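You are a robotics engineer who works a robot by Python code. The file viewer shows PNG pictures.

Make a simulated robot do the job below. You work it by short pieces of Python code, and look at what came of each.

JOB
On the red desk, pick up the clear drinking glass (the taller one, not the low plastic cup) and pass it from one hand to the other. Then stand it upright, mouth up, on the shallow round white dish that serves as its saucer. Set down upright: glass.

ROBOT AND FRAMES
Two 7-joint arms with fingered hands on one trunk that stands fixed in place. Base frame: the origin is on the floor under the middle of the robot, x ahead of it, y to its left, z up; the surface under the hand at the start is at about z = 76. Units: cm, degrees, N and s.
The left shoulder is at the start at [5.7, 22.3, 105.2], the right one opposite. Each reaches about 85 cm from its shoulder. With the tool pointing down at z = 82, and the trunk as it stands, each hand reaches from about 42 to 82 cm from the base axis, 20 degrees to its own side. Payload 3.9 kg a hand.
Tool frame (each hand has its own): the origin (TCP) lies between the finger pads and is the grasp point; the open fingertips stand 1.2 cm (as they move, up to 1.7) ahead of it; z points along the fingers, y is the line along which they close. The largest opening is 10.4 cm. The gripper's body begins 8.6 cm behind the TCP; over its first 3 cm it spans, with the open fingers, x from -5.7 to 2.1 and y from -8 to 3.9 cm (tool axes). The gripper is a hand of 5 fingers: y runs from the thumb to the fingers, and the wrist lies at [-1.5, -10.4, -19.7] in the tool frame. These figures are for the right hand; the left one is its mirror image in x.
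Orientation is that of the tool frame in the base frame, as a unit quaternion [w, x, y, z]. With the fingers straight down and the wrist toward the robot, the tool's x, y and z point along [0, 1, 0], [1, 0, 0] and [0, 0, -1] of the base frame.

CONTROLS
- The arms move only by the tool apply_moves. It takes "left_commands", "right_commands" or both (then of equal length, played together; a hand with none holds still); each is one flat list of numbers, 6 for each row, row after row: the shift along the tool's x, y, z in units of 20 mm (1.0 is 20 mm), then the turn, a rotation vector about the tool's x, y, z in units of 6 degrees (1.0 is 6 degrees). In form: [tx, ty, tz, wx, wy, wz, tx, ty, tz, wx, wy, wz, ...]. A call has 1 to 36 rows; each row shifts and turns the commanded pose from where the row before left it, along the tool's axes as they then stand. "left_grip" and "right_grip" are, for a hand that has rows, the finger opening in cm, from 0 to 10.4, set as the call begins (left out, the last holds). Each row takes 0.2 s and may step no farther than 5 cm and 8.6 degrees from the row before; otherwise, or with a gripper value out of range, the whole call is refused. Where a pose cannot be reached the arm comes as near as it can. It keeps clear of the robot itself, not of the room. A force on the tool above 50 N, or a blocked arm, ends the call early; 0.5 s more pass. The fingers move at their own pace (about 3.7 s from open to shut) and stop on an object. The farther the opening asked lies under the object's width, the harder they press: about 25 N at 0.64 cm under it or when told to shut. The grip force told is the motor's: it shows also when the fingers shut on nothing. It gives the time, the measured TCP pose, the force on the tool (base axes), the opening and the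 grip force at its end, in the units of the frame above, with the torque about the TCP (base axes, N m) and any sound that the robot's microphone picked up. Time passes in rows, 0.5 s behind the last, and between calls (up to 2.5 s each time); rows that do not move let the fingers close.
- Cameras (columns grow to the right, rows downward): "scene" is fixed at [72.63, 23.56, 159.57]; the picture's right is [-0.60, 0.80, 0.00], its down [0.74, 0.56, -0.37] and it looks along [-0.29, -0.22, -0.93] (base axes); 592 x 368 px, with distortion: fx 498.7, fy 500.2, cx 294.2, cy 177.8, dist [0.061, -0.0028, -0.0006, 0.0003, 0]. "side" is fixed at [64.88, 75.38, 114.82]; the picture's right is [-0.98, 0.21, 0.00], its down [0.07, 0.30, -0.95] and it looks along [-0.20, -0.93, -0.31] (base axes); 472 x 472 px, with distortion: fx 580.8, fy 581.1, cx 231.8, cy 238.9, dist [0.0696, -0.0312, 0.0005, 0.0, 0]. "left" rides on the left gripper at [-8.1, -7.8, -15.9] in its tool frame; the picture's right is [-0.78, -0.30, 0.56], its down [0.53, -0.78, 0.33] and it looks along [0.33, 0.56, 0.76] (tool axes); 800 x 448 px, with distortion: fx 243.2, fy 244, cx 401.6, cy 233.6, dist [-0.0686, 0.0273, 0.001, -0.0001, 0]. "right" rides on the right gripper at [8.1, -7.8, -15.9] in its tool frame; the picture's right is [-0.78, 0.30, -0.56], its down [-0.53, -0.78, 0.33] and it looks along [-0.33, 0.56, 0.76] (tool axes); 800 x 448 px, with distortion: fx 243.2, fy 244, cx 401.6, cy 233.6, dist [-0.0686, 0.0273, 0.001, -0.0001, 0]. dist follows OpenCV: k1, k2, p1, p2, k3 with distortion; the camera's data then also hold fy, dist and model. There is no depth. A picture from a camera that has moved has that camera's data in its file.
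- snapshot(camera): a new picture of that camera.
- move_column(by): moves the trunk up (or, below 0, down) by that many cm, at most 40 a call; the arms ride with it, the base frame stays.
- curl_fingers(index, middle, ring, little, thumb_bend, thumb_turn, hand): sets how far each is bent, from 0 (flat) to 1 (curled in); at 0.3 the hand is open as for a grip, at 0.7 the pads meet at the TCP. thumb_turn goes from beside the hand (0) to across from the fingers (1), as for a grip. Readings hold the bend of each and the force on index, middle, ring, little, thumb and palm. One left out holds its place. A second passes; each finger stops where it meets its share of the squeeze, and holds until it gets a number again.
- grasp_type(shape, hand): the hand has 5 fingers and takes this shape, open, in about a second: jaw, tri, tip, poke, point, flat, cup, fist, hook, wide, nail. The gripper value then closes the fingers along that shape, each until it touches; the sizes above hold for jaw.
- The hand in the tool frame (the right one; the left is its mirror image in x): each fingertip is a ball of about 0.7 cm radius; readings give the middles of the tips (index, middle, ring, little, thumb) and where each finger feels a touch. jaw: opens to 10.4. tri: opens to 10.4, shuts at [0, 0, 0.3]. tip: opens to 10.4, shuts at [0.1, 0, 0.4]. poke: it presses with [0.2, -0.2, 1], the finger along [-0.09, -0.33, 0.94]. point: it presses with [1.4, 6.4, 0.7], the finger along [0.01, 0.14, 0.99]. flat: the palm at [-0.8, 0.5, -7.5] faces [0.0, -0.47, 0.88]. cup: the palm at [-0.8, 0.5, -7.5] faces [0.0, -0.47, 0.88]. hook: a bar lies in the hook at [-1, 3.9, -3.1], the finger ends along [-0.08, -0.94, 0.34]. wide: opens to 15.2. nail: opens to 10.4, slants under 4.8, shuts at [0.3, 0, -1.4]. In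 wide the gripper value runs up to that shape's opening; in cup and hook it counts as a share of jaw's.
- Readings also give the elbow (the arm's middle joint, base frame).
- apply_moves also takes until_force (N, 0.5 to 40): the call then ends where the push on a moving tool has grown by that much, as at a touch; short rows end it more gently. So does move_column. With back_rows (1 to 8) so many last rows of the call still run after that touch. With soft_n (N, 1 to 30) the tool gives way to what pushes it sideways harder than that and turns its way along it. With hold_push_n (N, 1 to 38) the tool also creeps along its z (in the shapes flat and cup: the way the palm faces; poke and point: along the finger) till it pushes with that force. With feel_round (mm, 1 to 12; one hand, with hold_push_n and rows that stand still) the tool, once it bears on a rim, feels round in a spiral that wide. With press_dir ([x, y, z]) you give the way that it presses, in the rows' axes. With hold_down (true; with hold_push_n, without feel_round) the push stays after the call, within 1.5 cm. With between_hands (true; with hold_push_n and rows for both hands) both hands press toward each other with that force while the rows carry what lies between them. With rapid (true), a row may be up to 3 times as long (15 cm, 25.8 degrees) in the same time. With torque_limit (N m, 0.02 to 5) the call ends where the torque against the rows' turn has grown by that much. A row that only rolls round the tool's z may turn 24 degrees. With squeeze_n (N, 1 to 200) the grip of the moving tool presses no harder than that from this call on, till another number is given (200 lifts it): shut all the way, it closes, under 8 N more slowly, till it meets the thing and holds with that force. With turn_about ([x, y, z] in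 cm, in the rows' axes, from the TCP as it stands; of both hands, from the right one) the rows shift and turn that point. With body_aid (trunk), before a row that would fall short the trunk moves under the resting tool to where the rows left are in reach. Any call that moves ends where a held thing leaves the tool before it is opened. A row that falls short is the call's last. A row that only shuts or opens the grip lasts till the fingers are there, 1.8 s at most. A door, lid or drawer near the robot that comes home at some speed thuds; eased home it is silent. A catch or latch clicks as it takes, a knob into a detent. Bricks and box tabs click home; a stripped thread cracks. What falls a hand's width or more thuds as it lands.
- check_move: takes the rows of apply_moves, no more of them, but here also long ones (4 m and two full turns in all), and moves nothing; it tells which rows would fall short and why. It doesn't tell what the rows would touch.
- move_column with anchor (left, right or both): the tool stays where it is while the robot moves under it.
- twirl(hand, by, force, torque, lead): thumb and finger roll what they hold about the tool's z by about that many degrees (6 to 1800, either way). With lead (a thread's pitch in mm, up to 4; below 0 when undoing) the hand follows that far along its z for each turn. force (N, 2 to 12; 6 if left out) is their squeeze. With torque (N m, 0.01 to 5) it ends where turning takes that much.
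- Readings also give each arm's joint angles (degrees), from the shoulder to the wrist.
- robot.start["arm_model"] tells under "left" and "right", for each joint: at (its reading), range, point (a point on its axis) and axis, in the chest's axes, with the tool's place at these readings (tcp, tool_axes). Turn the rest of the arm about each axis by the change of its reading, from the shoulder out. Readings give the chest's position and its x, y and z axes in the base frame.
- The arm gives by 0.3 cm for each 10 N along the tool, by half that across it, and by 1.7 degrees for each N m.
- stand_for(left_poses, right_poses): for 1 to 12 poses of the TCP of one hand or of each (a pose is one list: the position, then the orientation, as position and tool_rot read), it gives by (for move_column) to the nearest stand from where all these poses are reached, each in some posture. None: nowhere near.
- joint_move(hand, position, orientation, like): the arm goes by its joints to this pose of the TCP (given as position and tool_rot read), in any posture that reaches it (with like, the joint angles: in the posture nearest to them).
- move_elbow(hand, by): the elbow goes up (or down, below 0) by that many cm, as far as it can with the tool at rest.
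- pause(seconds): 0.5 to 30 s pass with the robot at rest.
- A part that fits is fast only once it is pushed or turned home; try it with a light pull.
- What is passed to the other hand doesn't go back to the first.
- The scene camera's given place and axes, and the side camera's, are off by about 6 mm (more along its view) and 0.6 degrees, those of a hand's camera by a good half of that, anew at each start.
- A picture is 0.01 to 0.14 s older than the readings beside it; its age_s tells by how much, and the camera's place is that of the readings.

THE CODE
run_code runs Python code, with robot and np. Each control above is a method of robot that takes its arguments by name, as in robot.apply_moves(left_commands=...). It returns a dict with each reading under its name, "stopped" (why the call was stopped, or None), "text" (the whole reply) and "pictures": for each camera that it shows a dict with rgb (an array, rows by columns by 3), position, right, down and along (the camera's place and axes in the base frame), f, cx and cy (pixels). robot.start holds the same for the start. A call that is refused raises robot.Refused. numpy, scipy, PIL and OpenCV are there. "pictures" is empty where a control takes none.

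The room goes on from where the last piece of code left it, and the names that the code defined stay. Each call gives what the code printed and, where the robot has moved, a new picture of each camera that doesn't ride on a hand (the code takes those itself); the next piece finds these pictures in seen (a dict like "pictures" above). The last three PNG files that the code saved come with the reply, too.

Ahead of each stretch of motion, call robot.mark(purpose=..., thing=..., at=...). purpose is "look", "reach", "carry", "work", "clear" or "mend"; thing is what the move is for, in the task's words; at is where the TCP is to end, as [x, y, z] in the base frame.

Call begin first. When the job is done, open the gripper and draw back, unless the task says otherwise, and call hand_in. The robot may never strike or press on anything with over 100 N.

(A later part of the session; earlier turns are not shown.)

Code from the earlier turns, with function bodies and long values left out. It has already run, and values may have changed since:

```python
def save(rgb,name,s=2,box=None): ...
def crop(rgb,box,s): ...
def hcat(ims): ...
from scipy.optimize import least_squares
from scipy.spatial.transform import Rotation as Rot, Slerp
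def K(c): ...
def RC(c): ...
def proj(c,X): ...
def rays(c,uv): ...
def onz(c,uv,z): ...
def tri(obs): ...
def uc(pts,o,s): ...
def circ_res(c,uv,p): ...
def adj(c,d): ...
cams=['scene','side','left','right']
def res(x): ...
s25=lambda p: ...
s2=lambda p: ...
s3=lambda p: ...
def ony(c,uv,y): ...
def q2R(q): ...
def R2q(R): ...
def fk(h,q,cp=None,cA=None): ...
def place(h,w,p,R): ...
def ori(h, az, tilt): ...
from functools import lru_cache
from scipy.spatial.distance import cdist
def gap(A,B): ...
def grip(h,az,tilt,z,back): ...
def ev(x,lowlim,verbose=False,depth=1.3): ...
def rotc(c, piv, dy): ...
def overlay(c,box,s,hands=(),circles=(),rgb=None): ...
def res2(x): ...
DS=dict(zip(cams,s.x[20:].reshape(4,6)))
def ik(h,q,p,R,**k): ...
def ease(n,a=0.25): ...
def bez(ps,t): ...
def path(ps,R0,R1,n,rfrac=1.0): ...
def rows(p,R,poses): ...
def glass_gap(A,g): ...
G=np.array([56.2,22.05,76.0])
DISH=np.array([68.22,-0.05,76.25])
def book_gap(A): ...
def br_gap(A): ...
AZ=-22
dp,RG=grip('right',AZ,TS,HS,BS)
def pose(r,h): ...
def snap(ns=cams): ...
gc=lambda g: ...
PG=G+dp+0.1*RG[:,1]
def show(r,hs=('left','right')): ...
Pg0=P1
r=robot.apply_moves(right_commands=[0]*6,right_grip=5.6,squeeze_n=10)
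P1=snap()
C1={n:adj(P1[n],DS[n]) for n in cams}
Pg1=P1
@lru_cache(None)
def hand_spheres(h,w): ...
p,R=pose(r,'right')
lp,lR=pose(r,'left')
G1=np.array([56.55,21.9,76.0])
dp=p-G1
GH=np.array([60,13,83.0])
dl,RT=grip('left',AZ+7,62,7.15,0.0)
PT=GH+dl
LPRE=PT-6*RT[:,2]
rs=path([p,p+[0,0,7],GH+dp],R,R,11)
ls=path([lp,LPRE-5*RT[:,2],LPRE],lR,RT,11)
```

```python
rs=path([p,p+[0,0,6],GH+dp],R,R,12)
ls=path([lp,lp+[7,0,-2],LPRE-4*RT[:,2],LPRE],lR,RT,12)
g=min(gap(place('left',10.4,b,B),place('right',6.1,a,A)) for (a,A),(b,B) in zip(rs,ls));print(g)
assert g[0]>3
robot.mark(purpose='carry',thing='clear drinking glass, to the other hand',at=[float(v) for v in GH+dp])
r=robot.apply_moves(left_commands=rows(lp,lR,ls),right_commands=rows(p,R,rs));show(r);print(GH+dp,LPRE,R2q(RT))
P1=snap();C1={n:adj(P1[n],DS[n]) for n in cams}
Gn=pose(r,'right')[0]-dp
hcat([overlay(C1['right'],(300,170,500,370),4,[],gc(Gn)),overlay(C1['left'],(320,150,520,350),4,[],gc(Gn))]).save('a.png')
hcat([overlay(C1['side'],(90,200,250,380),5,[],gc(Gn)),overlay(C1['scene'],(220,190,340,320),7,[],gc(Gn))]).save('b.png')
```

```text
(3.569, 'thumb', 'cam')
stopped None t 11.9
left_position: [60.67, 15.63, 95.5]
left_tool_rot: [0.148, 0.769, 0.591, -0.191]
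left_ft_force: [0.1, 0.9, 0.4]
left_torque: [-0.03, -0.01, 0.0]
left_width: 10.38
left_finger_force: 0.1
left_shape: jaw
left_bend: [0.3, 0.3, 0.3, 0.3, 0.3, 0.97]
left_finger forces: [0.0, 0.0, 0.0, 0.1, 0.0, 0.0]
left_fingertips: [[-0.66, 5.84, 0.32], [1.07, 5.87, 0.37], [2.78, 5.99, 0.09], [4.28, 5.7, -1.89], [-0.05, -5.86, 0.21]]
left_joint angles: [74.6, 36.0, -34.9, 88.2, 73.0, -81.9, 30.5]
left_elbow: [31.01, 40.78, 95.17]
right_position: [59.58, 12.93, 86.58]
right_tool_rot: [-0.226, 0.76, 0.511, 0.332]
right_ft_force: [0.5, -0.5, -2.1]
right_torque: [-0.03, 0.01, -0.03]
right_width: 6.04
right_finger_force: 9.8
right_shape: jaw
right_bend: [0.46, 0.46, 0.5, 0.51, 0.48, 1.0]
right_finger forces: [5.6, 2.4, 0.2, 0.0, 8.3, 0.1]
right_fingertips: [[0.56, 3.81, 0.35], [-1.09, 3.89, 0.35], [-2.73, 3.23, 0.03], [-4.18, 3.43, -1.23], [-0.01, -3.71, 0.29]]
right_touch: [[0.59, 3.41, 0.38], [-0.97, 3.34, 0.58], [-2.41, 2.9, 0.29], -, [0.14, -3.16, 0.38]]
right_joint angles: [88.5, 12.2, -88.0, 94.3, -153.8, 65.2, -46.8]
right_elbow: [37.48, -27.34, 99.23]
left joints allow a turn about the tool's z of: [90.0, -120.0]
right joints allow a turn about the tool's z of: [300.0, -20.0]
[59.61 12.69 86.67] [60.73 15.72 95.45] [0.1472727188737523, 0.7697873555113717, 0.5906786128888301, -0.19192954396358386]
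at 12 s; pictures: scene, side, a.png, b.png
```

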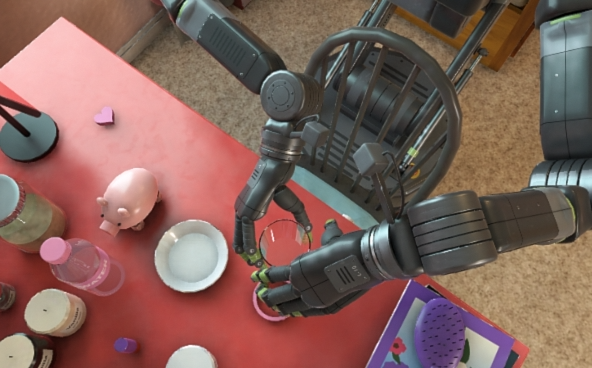

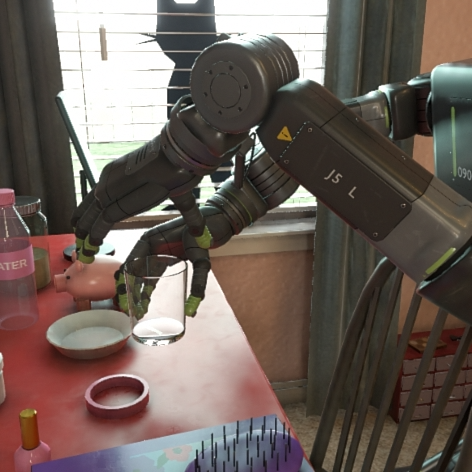

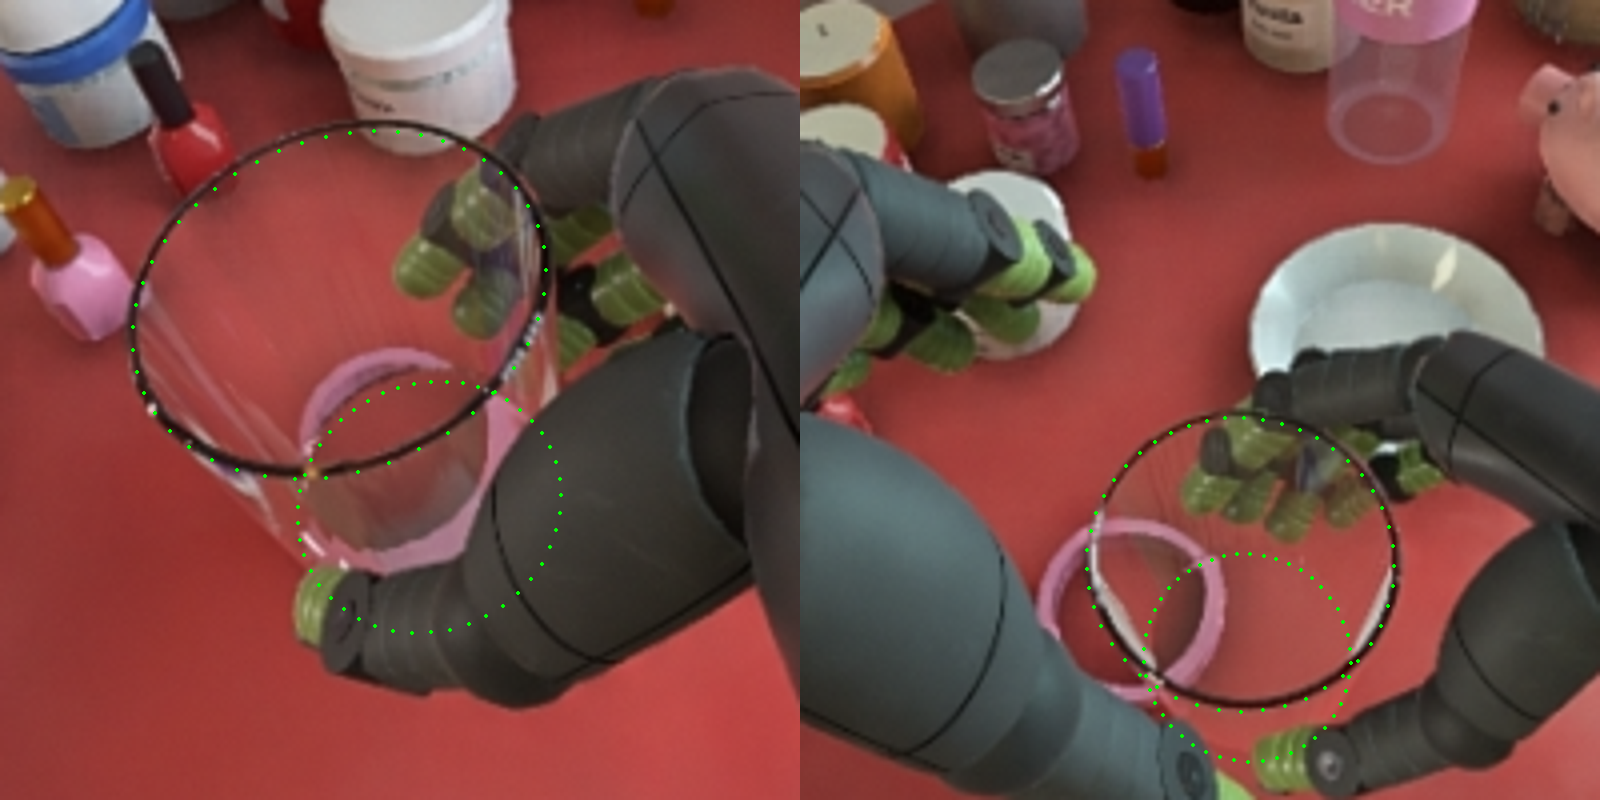

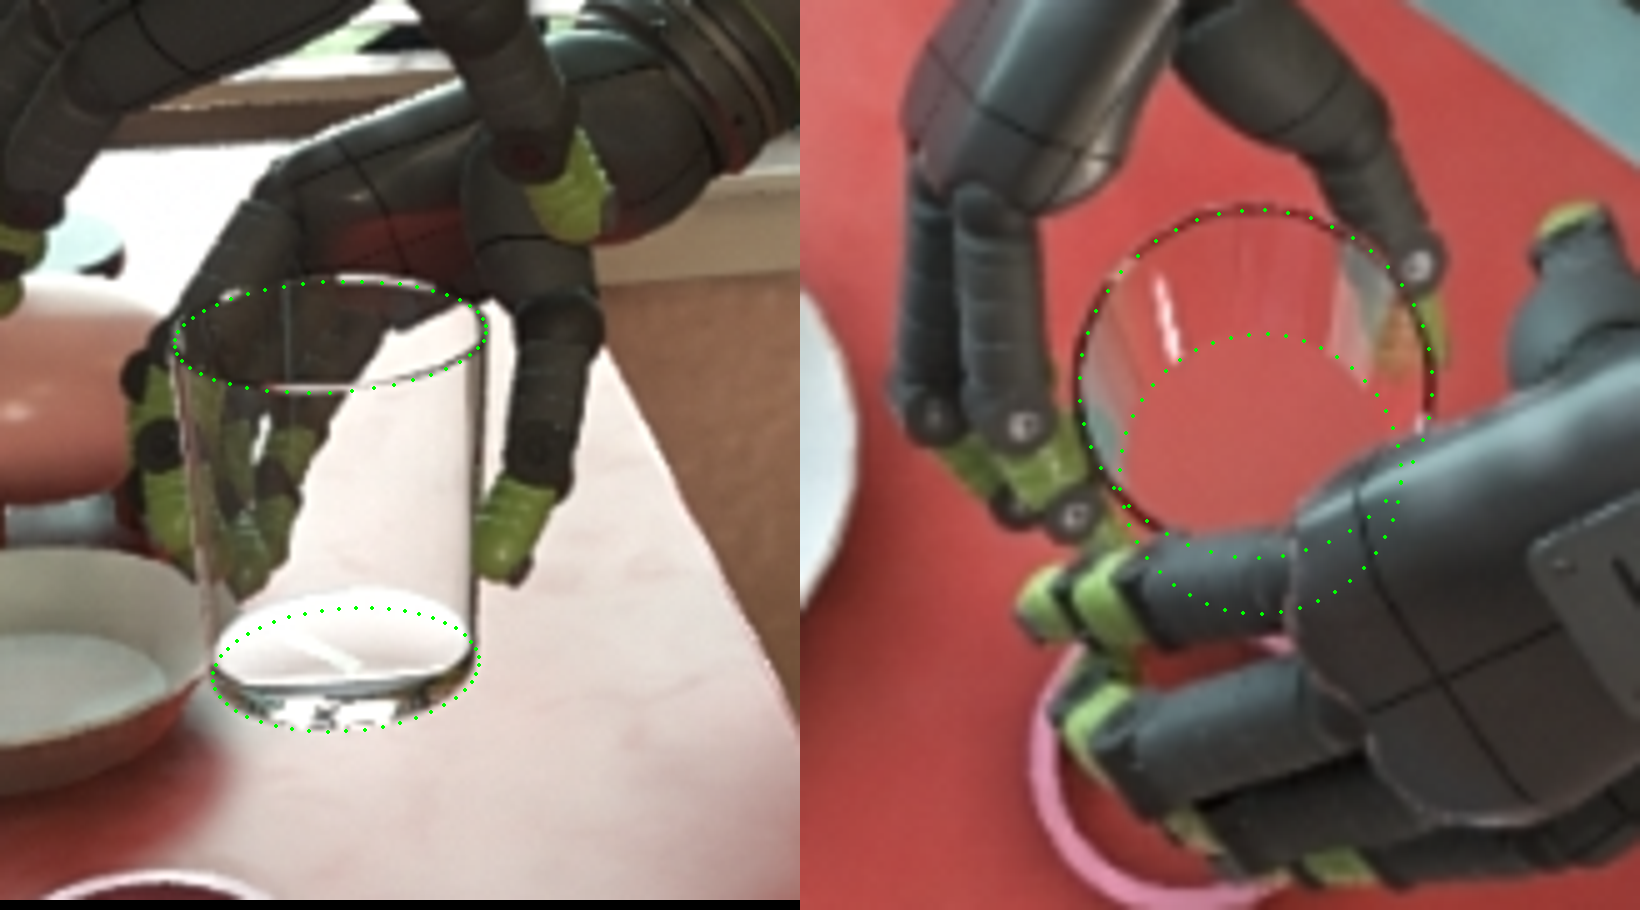

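```python
rh0=r
p,R=pose(r,'right');lp,lR=pose(r,'left')
Gn=np.array([59.86,13.2,82.93])
dl,RT=grip('left',AZ+8,62,7.15,0.1);PT=Gn+dl
ls=path([lp,PT],lR,RT,8)
print([gap(place('left',9.2,b,B),place('right',6.1,p,R)) for b,B in ls],[gap(place('left',w,PT,RT),place('right',6.1,p,R)) for w in (8,6.6)],[min(x[1] for x in glass_gap(place('left',9.2,b,B),Gn)) for b,B in ls])
robot.mark(purpose='reach',thing='clear drinking glass in the right hand',at=[float(v) for v in PT])
r=robot.apply_moves(left_commands=rows(lp,lR,ls),left_grip=9.2,until_force=4);show(r);print(PT,R2q(RT))
def views(Gn):
    global P1,C1
    P1=snap();C1={n:adj(P1[n],DS[n]) for n in cams}
    def bx(n,w,h):
        u=proj(C1[n],Gn+[0,0,5.5])[0].round().astype(int);return (u[0]-w,u[1]-h,u[0]+w,u[1]+h)
    hcat([overlay(C1['right'],bx('right',100,100),4,[],gc(Gn)),overlay(C1['left'],bx('left',100,100),4,[],gc(Gn))]).save('a.png')
    hcat([overlay(C1['side'],bx('side',70,70),6,[],gc(Gn)),overlay(C1['scene'],bx('scene',60,60),7,[],gc(Gn))]).save('b.png')
views(pose(r,'right')[0]-dp)
```

```text
[(5.748, 'thumb', 'thumb'), (5.075, 'thumb', 'thumb'), (4.161, 'thumb', 'thumb'), (3.233, 'thumb', 'thumb'), (2.322, 'thumb', 'thumb'), (1.403, 'thumb', 'thumb'), (0.735, 'thumb', 'thumb'), (0.502, 'thumb', 'thumb')] [(0.482, 'thumb', 'thumb'), (0.625, 'idx', 'idx')] [3.38, 2.78, 2.02, 1.35, 0.96, 0.84, 0.76, 0.73]
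stopped None t 15.1
left_position: [59.81, 13.27, 90.22]
left_tool_rot: [0.149, 0.767, 0.594, -0.191]
left_ft_force: [0.0, 0.7, 0.2]
left_torque: [0.0, -0.03, 0.02]
left_width: 9.26
left_finger_force: 0.1
left_shape: jaw
left_bend: [0.35, 0.35, 0.34, 0.35, 0.34, 0.98]
left_finger forces: [0.0, 0.0, 0.1, 0.0, 0.0, 0.0]
left_fingertips: [[-0.68, 5.33, 0.32], [1.16, 5.28, 0.3], [2.69, 5.4, 0.0], [4.29, 5.3, -1.65], [-0.02, -5.4, 0.26]]
left_joint angles: [67.7, 35.4, -36.6, 92.5, 68.5, -76.5, 32.9]
left_elbow: [29.79, 40.33, 92.31]
right_position: [59.57, 12.94, 86.58]
right_tool_rot: [-0.226, 0.76, 0.511, 0.332]
right_ft_force: [0.1, -0.2, -2.4]
right_torque: [-0.02, -0.02, -0.01]
right_width: 5.87
right_finger_force: 9.8
right_shape: jaw
right_bend: [0.46, 0.46, 0.5, 0.51, 0.5, 1.0]
right_finger forces: [5.7, 2.4, 0.3, 0.0, 7.7, 0.0]
right_fingertips: [[0.5, 3.78, 0.42], [-1.09, 3.89, 0.35], [-2.73, 3.23, 0.03], [-4.18, 3.43, -1.23], [-0.01, -3.71, 0.29]]
right_touch: [[0.47, 3.43, 0.31], [-0.94, 3.32, 0.49], -, -, [0.11, -3.09, 0.29]]
right_joint angles: [88.6, 12.2, -88.0, 94.3, -153.8, 65.2, -46.8]
right_elbow: [37.48, -27.34, 99.23]
left joints allow a turn about the tool's z of: [100.0, -130.0]
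[59.88 13.3  90.08] [0.14894199115847132, 0.7646034664841296, 0.5973736983412611, -0.19063705526546093]
at 15 s; pictures: scene, side, a.png, b.png
```

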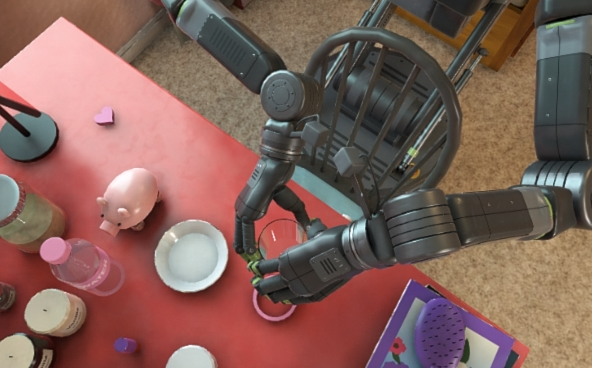

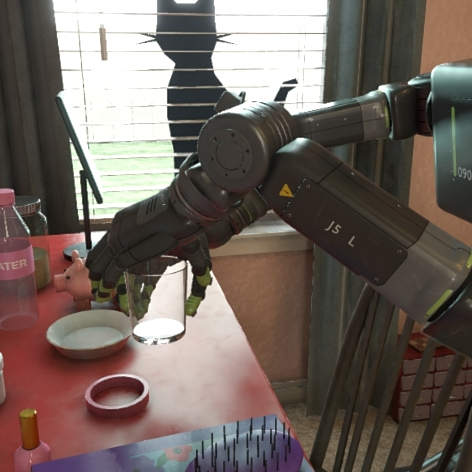

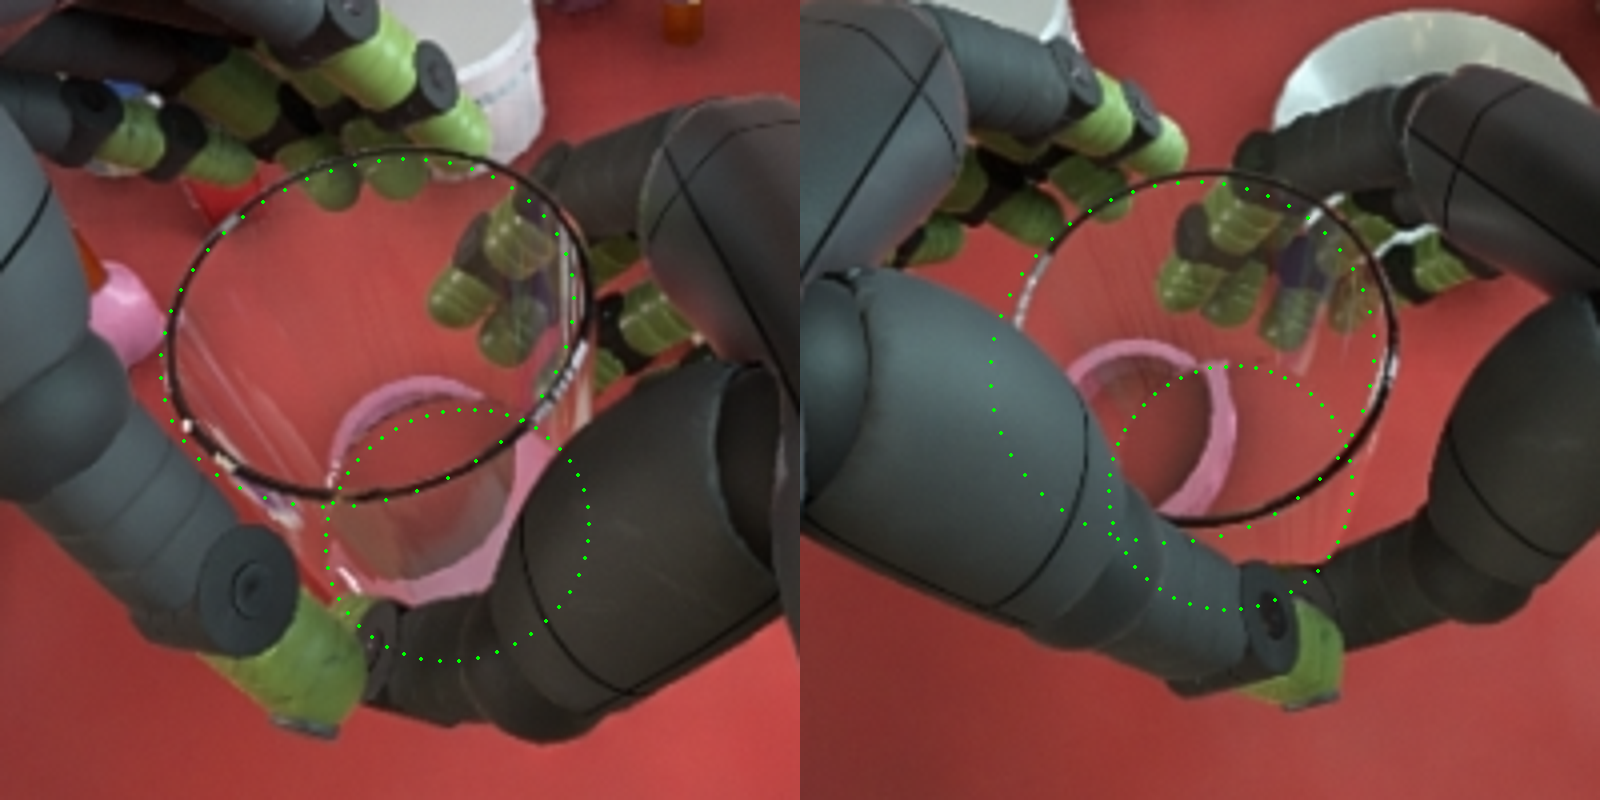

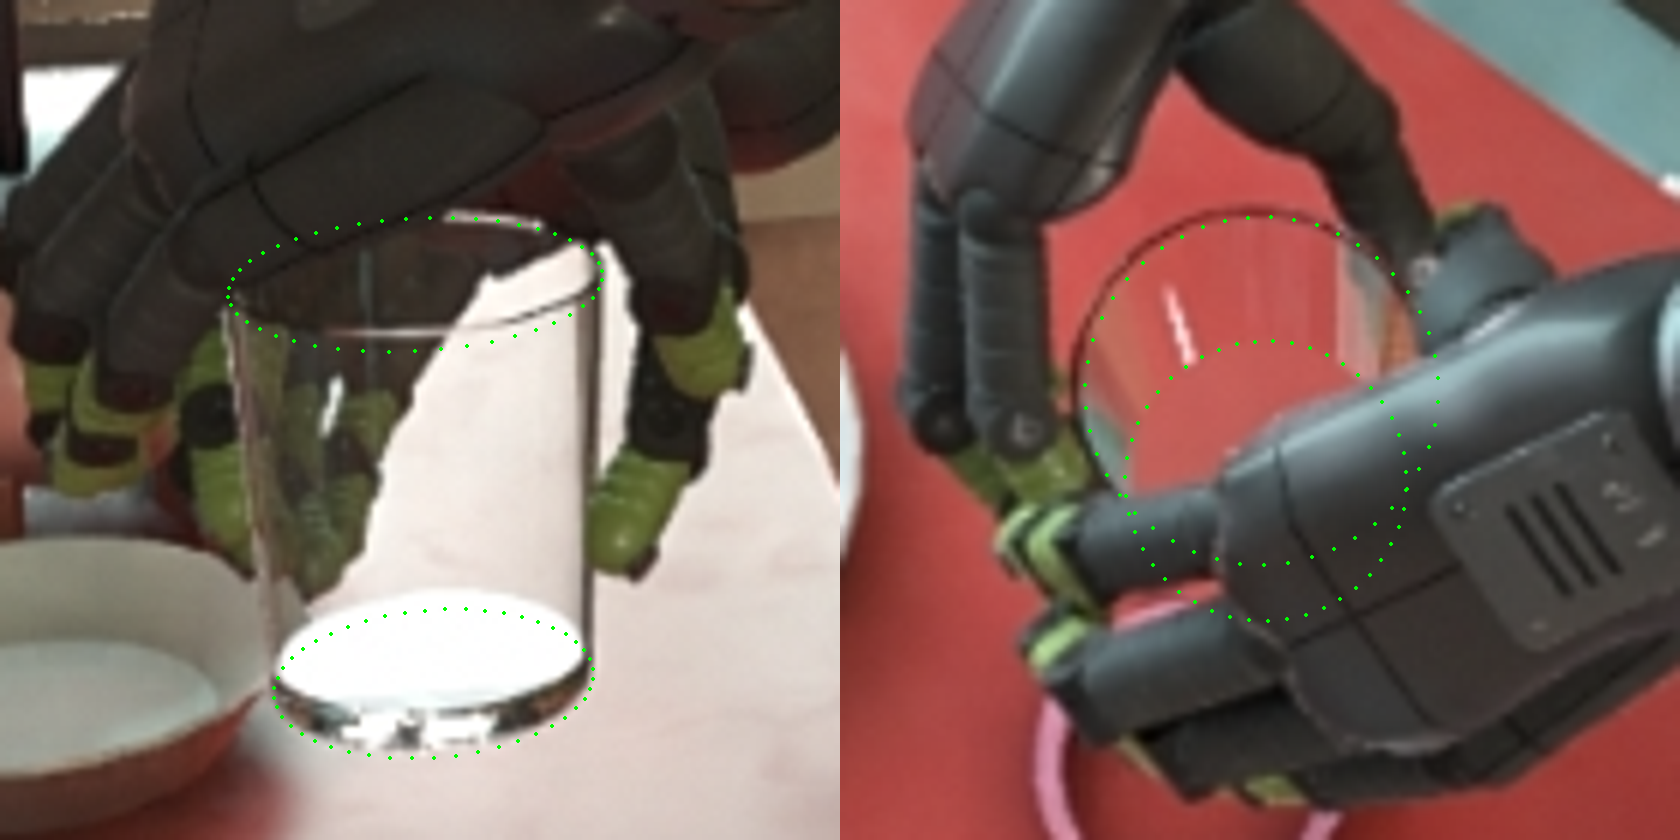

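```python
from scipy.ndimage import map_coordinates
def axis_of(x): 
    a=np.array([np.tan(np.radians(x[3])),np.tan(np.radians(x[4])),1]);return a/np.linalg.norm(a)
def ring(x,h,rad,n=120):
    a=axis_of(x);e1=np.cross([0,1,0],a);e1/=np.linalg.norm(e1);e2=np.cross(a,e1);t=np.linspace(0,2*np.pi,n,endpoint=False)[:,None]
    return np.array(x[:3])+h*a+rad*(np.cos(t)*e1+np.sin(t)*e2)
def find_rim(c,x,w=7):
    u=proj(c,ring(x,0,3.5,90));t=np.roll(u,-1,0)-np.roll(u,1,0);t/=np.linalg.norm(t,axis=1)[:,None];nn=np.c_[-t[:,1],t[:,0]]
    g=c['rgb'].astype(float).max(2);ss=np.arange(-w-3,w+3.01,.25);o=[]
    for a,b in zip(u,nn):
        q=a+ss[:,None]*b;v=map_coordinates(g,[q[:,1],q[:,0]],order=1)
        sc=np.minimum(v[:-24],v[24:])-(v[12:-12]+v[10:-14]+v[14:-10])/3;i=sc.argmax()
        if sc[i]>40:o.append(q[i+12])
    return np.array(o).reshape(-1,2)
def dcurve(c,X,uv):
    u=proj(c,X);i=cdist(uv,u).argmin(1);t=np.roll(u,-1,0)[i]-np.roll(u,1,0)[i];t/=np.linalg.norm(t,axis=1)[:,None];e=uv-u[i];return e[:,0]*t[:,1]-e[:,1]*t[:,0]
def fit_rim(Cs,x,extra=(),rad=None):
    x=np.r_[x[:5],3.52]
    for w in (7,3):
        ob=[(c,find_rim(c,x,w)) for c in Cs];ob=[(c,u) for c,u in ob if len(u)]
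        f=lambda x:np.concatenate([dcurve(c,ring(x,0,x[5]),u) for c,u in ob]+[3*dcurve(c,ring(x,h,rr),u) for c,h,rr,u in extra]+[[0 if rad is None else 1000*(x[5]-rad)]])
        s=least_squares(f,x,loss='soft_l1',f_scale=.5,diff_step=None,x_scale=[1,1,1,10,10,1]);x=s.x
    print(x,[len(u) for c,u in ob],np.median(np.abs(s.fun)).round(2));return x
rh1=r;Ph1=P1
Cg0={n:adj(Pg0[n],DS[n]) for n in cams};Cg1={n:adj(Pg1[n],DS[n]) for n in cams}
print('on desk');fit_rim([Cg0[n] for n in ('right','left','scene')],[56.2,22.05,84.45,0,0]);fit_rim([Cg0['right']],[56.2,22.05,84.45,0,0],rad=3.52)
print('gripped');fit_rim([Cg1[n] for n in ('right','left','scene')],[56.55,21.9,84.45,0,0]);fit_rim([Cg1['right']],[56.55,21.9,84.45,0,0],rad=3.52)
print('now');x=fit_rim([C1[n] for n in ('right','left','scene')],[60.05,13,91.4,0,0]);fit_rim([C1['right']],x,rad=3.52);fit_rim([C1['left']],x,rad=3.52)
```

```text
on desk
[56.08 22.13 84.28  0.01 -0.11  3.54] [74, 16, 18] 0.2
[56.03 22.12 84.33 -0.28 -0.28  3.52] [73] 0.06
gripped
[56.54 21.98 84.21 -0.34 -0.04  3.55] [74, 19, 18] 0.19
[56.47 21.98 84.27 -0.72 -0.06  3.52] [73] 0.17
now
[59.85 12.94 91.65 -0.24 -2.41  3.44] [51, 35, 19] 0.36
[60.13 13.05 91.29 -0.98 -2.    3.52] [51] 0.19
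[60.13 12.74 91.01 -0.97 -2.03  3.52] [35] 0.07
at 15 s; pictures: none, as the robot has not moved
```

```python
lp,lR=pose(r,'left');tg=lp+[0.1,-0.12,-0.22]
print([gap(place('left',w,tg,lR),place('right',6.1,*pose(r,'right'))) for w in (9.2,8,6.6)])
r=robot.apply_moves(left_commands=rows(lp,lR,[(tg,lR)]*7),left_grip=6.0,squeeze_n=10);show(r)
views(pose(r,'right')[0]-dp)
x=fit_rim([C1[n] for n in ('right','left','scene')],[60.05,13,91.4,0,0]);fit_rim([C1['right']],x,rad=3.52);fit_rim([C1['left']],x,rad=3.52)
```

```text
[(0.359, 'thumb', 'thumb'), (0.356, 'thumb', 'thumb'), (0.43, 'idx', 'idx')]
stopped None t 16.9
left_position: [59.89, 13.18, 89.98]
left_tool_rot: [0.149, 0.766, 0.595, -0.192]
left_ft_force: [-0.8, 0.7, -0.9]
left_mean force: [0.03, 0.08, 0.04]
left_torque: [-0.01, -0.01, 0.03]
left_width: 6.32
left_finger_force: 10.5
left_shape: jaw
left_bend: [0.46, 0.46, 0.51, 0.5, 0.46, 0.99]
left_finger forces: [5.2, 2.5, 0.1, 0.1, 8.5, 0.1]
left_fingertips: [[-0.54, 3.91, 0.41], [0.99, 3.78, 0.37], [2.68, 3.3, -0.03], [4.31, 3.45, -1.31], [0.0, -4.02, 0.3]]
left_touch: [[-0.58, 3.41, 0.47], [0.85, 3.4, 0.51], -, -, [0.02, -3.35, 0.27]]
left_joint angles: [67.6, 35.3, -36.6, 92.3, 68.4, -76.3, 32.9]
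left_elbow: [29.79, 40.33, 92.31]
right_position: [59.55, 12.92, 86.6]
right_tool_rot: [-0.225, 0.762, 0.509, 0.332]
right_ft_force: [0.3, 0.0, -1.2]
right_mean force: [0.16, -0.13, -1.57]
right_torque: [0.01, 0.08, -0.05]
right_width: 5.83
right_finger_force: 8.6
right_shape: jaw
right_bend: [0.46, 0.46, 0.5, 0.51, 0.5, 1.0]
right_finger forces: [5.1, 2.6, 0.3, 0.0, 7.1, 0.0]
right_fingertips: [[0.6, 3.77, 0.38], [-1.09, 3.89, 0.35], [-2.73, 3.23, 0.03], [-4.18, 3.43, -1.23], [-0.01, -3.71, 0.29]]
right_touch: [[0.65, 3.47, 0.28], [-0.97, 3.28, 0.49], [-2.44, 2.78, 0.36], -, [0.14, -3.07, 0.28]]
right_joint angles: [88.6, 12.2, -88.0, 94.3, -153.7, 65.3, -46.8]
right_elbow: [37.48, -27.34, 99.23]
left joints allow a turn about the tool's z of: [100.0, -130.0]
[59.49 12.86 92.09 -0.02 -1.78  3.34] [37, 23, 15] 0.36
[60.1  13.08 91.32 -1.64 -1.16  3.52] [37] 0.17
[59.35 13.17 92.88  6.64 -7.44  3.52] [25] 0.18
at 17 s; pictures: scene, side, a.png, b.png
```

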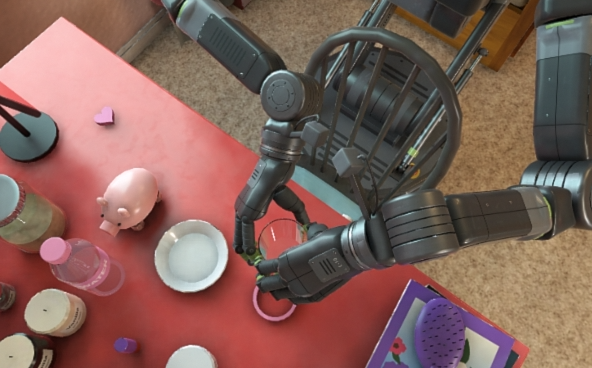

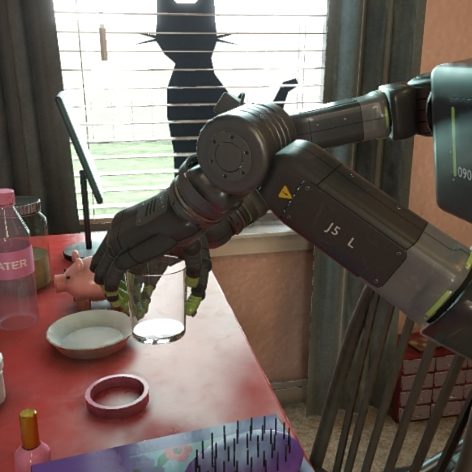

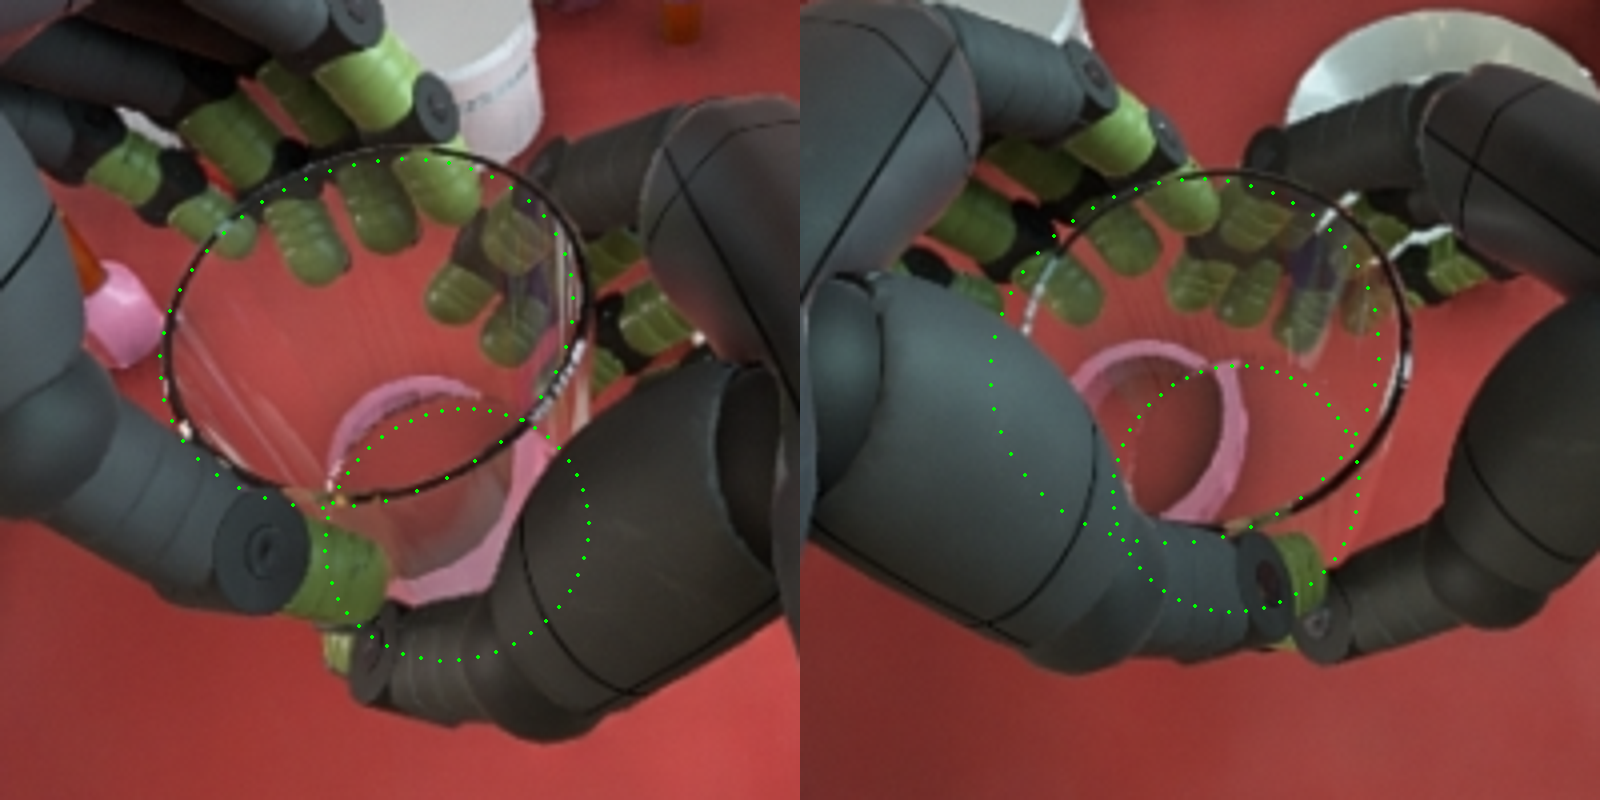

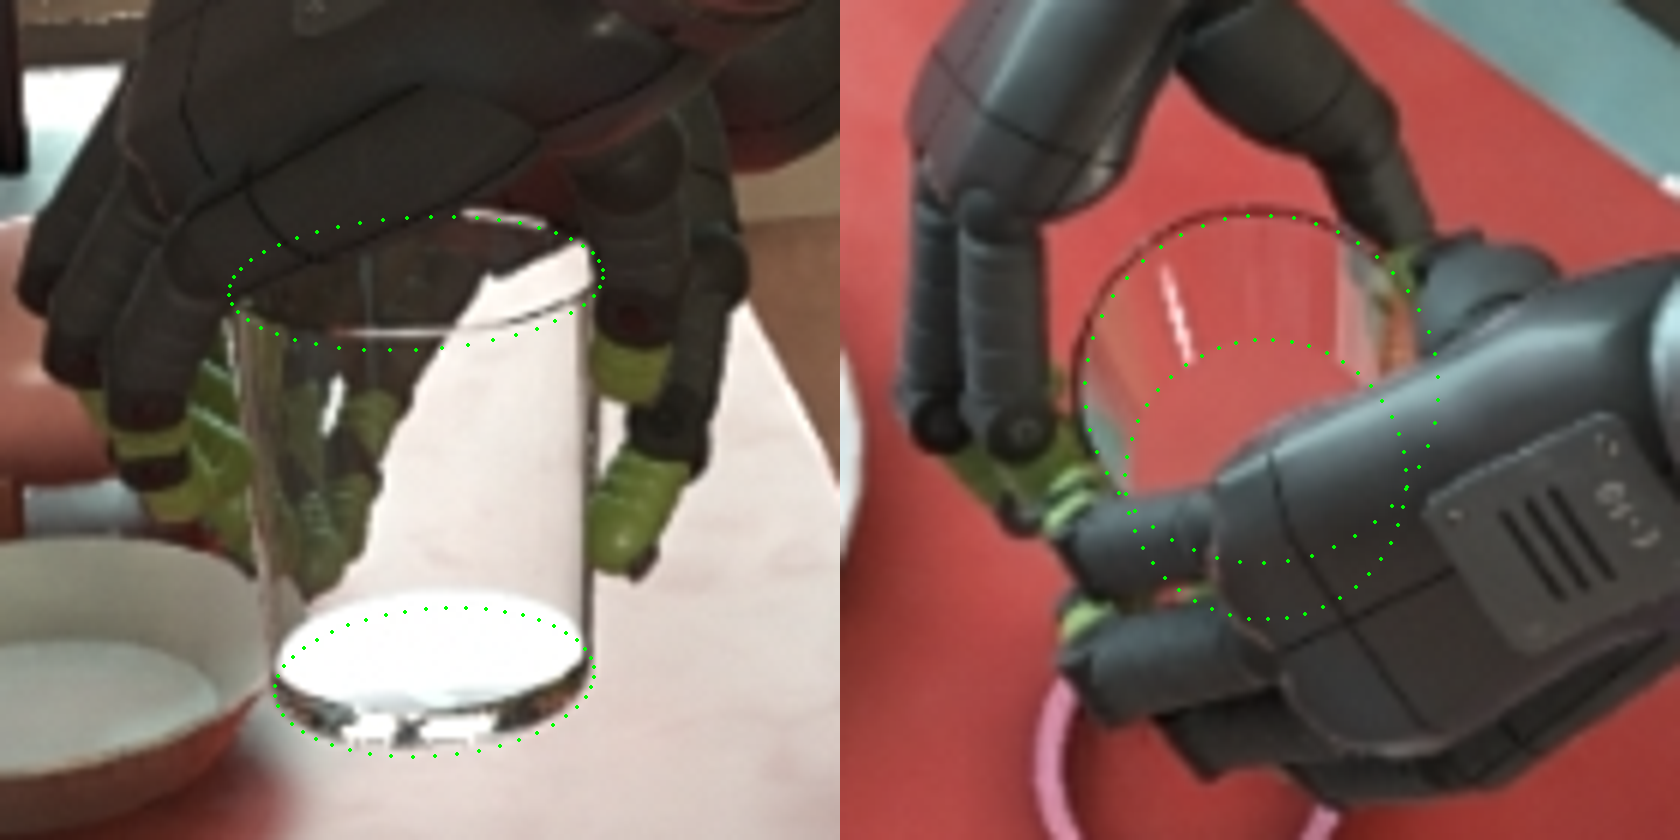

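```python
RB=np.array([52,-9,91.0])
robot.mark(purpose='clear',thing='clear drinking glass (right hand lets go)',at=[float(v) for v in RB])
r=robot.apply_moves(left_commands=[0]*6,right_commands=[0]*6,left_grip=5.6,right_grip=9.4,squeeze_n=10);show(r)
views(pose(r,'right')[0]-dp)
x=fit_rim([C1['right']],[60.05,13,91.4,0,0],rad=3.52)
p,R=pose(r,'right');lp,lR=pose(r,'left')
u=ori('right',AZ,0)[:,2]
Rfix=Rot.from_rotvec(np.cross(axis_of([0,0,0,-0.5,-1.8]),[0,0,1])).as_matrix()
rim_t=lR.T@(np.array([60.0,12.95,91.3])-lp)
RL2=Rfix@lR
HOV=DISH+[0,0,8.35+2.8]-RL2@rim_t
rs=path([p,p-8*u+[0,0,2],RB],R,R,11);rs+=rs[-1:]*5
ls=[(lp,lR)]*4+path([lp,np.r_[HOV[:2],lp[2]-0.5],HOV],lR,RL2,12)
for (a,A),(b,B) in zip(rs,ls): print(a,b,gap(place('left',6.4,b,B),place('right',9.4,a,A)),min(x[1] for x in glass_gap(place('right',9.4,a,A),b+B@rim_t-[0,0,8.4])))
print(robot.check_move(left_commands=rows(lp,lR,ls),right_commands=rows(p,R,rs))['text'])
```

```text
stopped None t 18.3
left_position: [59.9, 13.18, 89.93]
left_tool_rot: [0.149, 0.766, 0.595, -0.191]
left_ft_force: [-0.6, 0.5, -0.1]
left_mean force: [-0.21, -0.23, 0.13]
left_torque: [0.02, 0.01, -0.02]
left_width: 6.47
left_finger_force: 9.9
left_shape: jaw
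left_bend: [0.45, 0.46, 0.51, 0.5, 0.45, 0.99]
left_finger forces: [5.4, 2.5, 0.0, 0.1, 8.3, 0.0]
left_fingertips: [[-0.54, 3.91, 0.41], [0.99, 3.78, 0.37], [2.68, 3.3, -0.03], [4.31, 3.45, -1.31], [-0.02, -3.98, 0.46]]
left_touch: [[-0.58, 3.37, 0.43], [0.94, 3.28, 0.47], -, -, [0.02, -3.43, 0.3]]
left_joint angles: [67.6, 35.3, -36.7, 92.2, 68.4, -76.3, 32.8]
left_elbow: [29.79, 40.33, 92.31]
right_position: [59.63, 12.93, 86.58]
right_tool_rot: [-0.225, 0.76, 0.511, 0.332]
right_ft_force: [0.0, -0.2, -0.3]
right_mean force: [0.18, 0.21, -0.44]
right_torque: [0.0, -0.04, 0.01]
right_width: 9.58
right_finger_force: 0.1
right_shape: jaw
right_bend: [0.34, 0.33, 0.34, 0.34, 0.32, 0.98]
right_finger forces: [0.0, 0.0, 0.0, 0.1, 0.0, 0.1]
right_fingertips: [[0.65, 5.28, 0.43], [-1.12, 5.39, 0.35], [-2.84, 5.49, 0.08], [-4.29, 5.29, -1.67], [0.01, -5.56, 0.35]]
right_joint angles: [88.6, 12.2, -88.0, 94.3, -153.8, 65.2, -46.8]
right_elbow: [37.47, -27.39, 99.36]
left joints allow a turn about the tool's z of: [100.0, -130.0]
right joints allow a turn about the tool's z of: [300.0, -20.0]
[60.03 13.   91.14 -1.85 -1.72  3.52] [42] 0.24
[59.5  12.6  86.67] [59.9  13.18 89.93] (0.698, 'idx', 'idx') 0.62
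[59.09 11.57 86.93] [59.9  13.18 89.93] (1.381, 'idx', 'idx') 1.02
[58.38  9.72 87.39] [59.9  13.18 89.93] (2.579, 'idx', 'idx') 1.75
[57.55  7.48 87.9 ] [59.9  13.18 89.93] (4.397, 'idx', 'idx') 3.27
[56.68  5.04 88.42] [60.2  12.7  89.91] (6.363, 'idx', 'idx') 4.81
[55.76  2.39 88.95] [61.07 11.32 89.84] (8.058, 'idx', 'idx') 5.91
[54.79 -0.47 89.5 ] [62.41  9.19 89.68] (9.758, 'idx', 'idx') 6.89
[53.77 -3.54 90.06] [63.83  6.94 89.43] (11.35, 'thumb', 'idx') 8.38
[52.8  -6.5  90.58] [65.04  5.01 89.1 ] (12.796, 'thumb', 'idx') 10.25
[52.2  -8.37 90.89] [66.06  3.4  88.7 ] (13.587, 'thumb', 'idx') 11.35
[52. -9. 91.] [66.87  2.11 88.23] (13.462, 'thumb', 'idx') 11.49
[52. -9. 91.] [67.47  1.14 87.69] (12.996, 'thumb', 'idx') 11.24
[52. -9. 91.] [67.88  0.5  87.08] (12.813, 'thumb', 'idx') 11.18
[52. -9. 91.] [68.06  0.21 86.51] (12.848, 'thumb', 'idx') 11.26
[52. -9. 91.] [68.11  0.14 86.15] (12.939, 'thumb', 'idx') 11.35
[52. -9. 91.] [68.11  0.14 86.02] (12.978, 'thumb', 'idx') 11.39
every row is in reach
left fingertips at the last pose, as now bent (base frame): [[71.7, -1.4, 86.0], [72.0, 0.0, 85.1], [71.9, 1.7, 84.7], [72.6, 3.6, 85.0], [64.2, 1.0, 85.7]]
right fingertips at the last pose, as now bent (base frame): [[57.0, -10.3, 91.2], [56.6, -11.5, 90.0], [56.2, -12.8, 88.9], [55.1, -14.9, 89.0], [46.8, -6.7, 90.9]]
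at 18 s; pictures: scene, side, a.png, b.png
```

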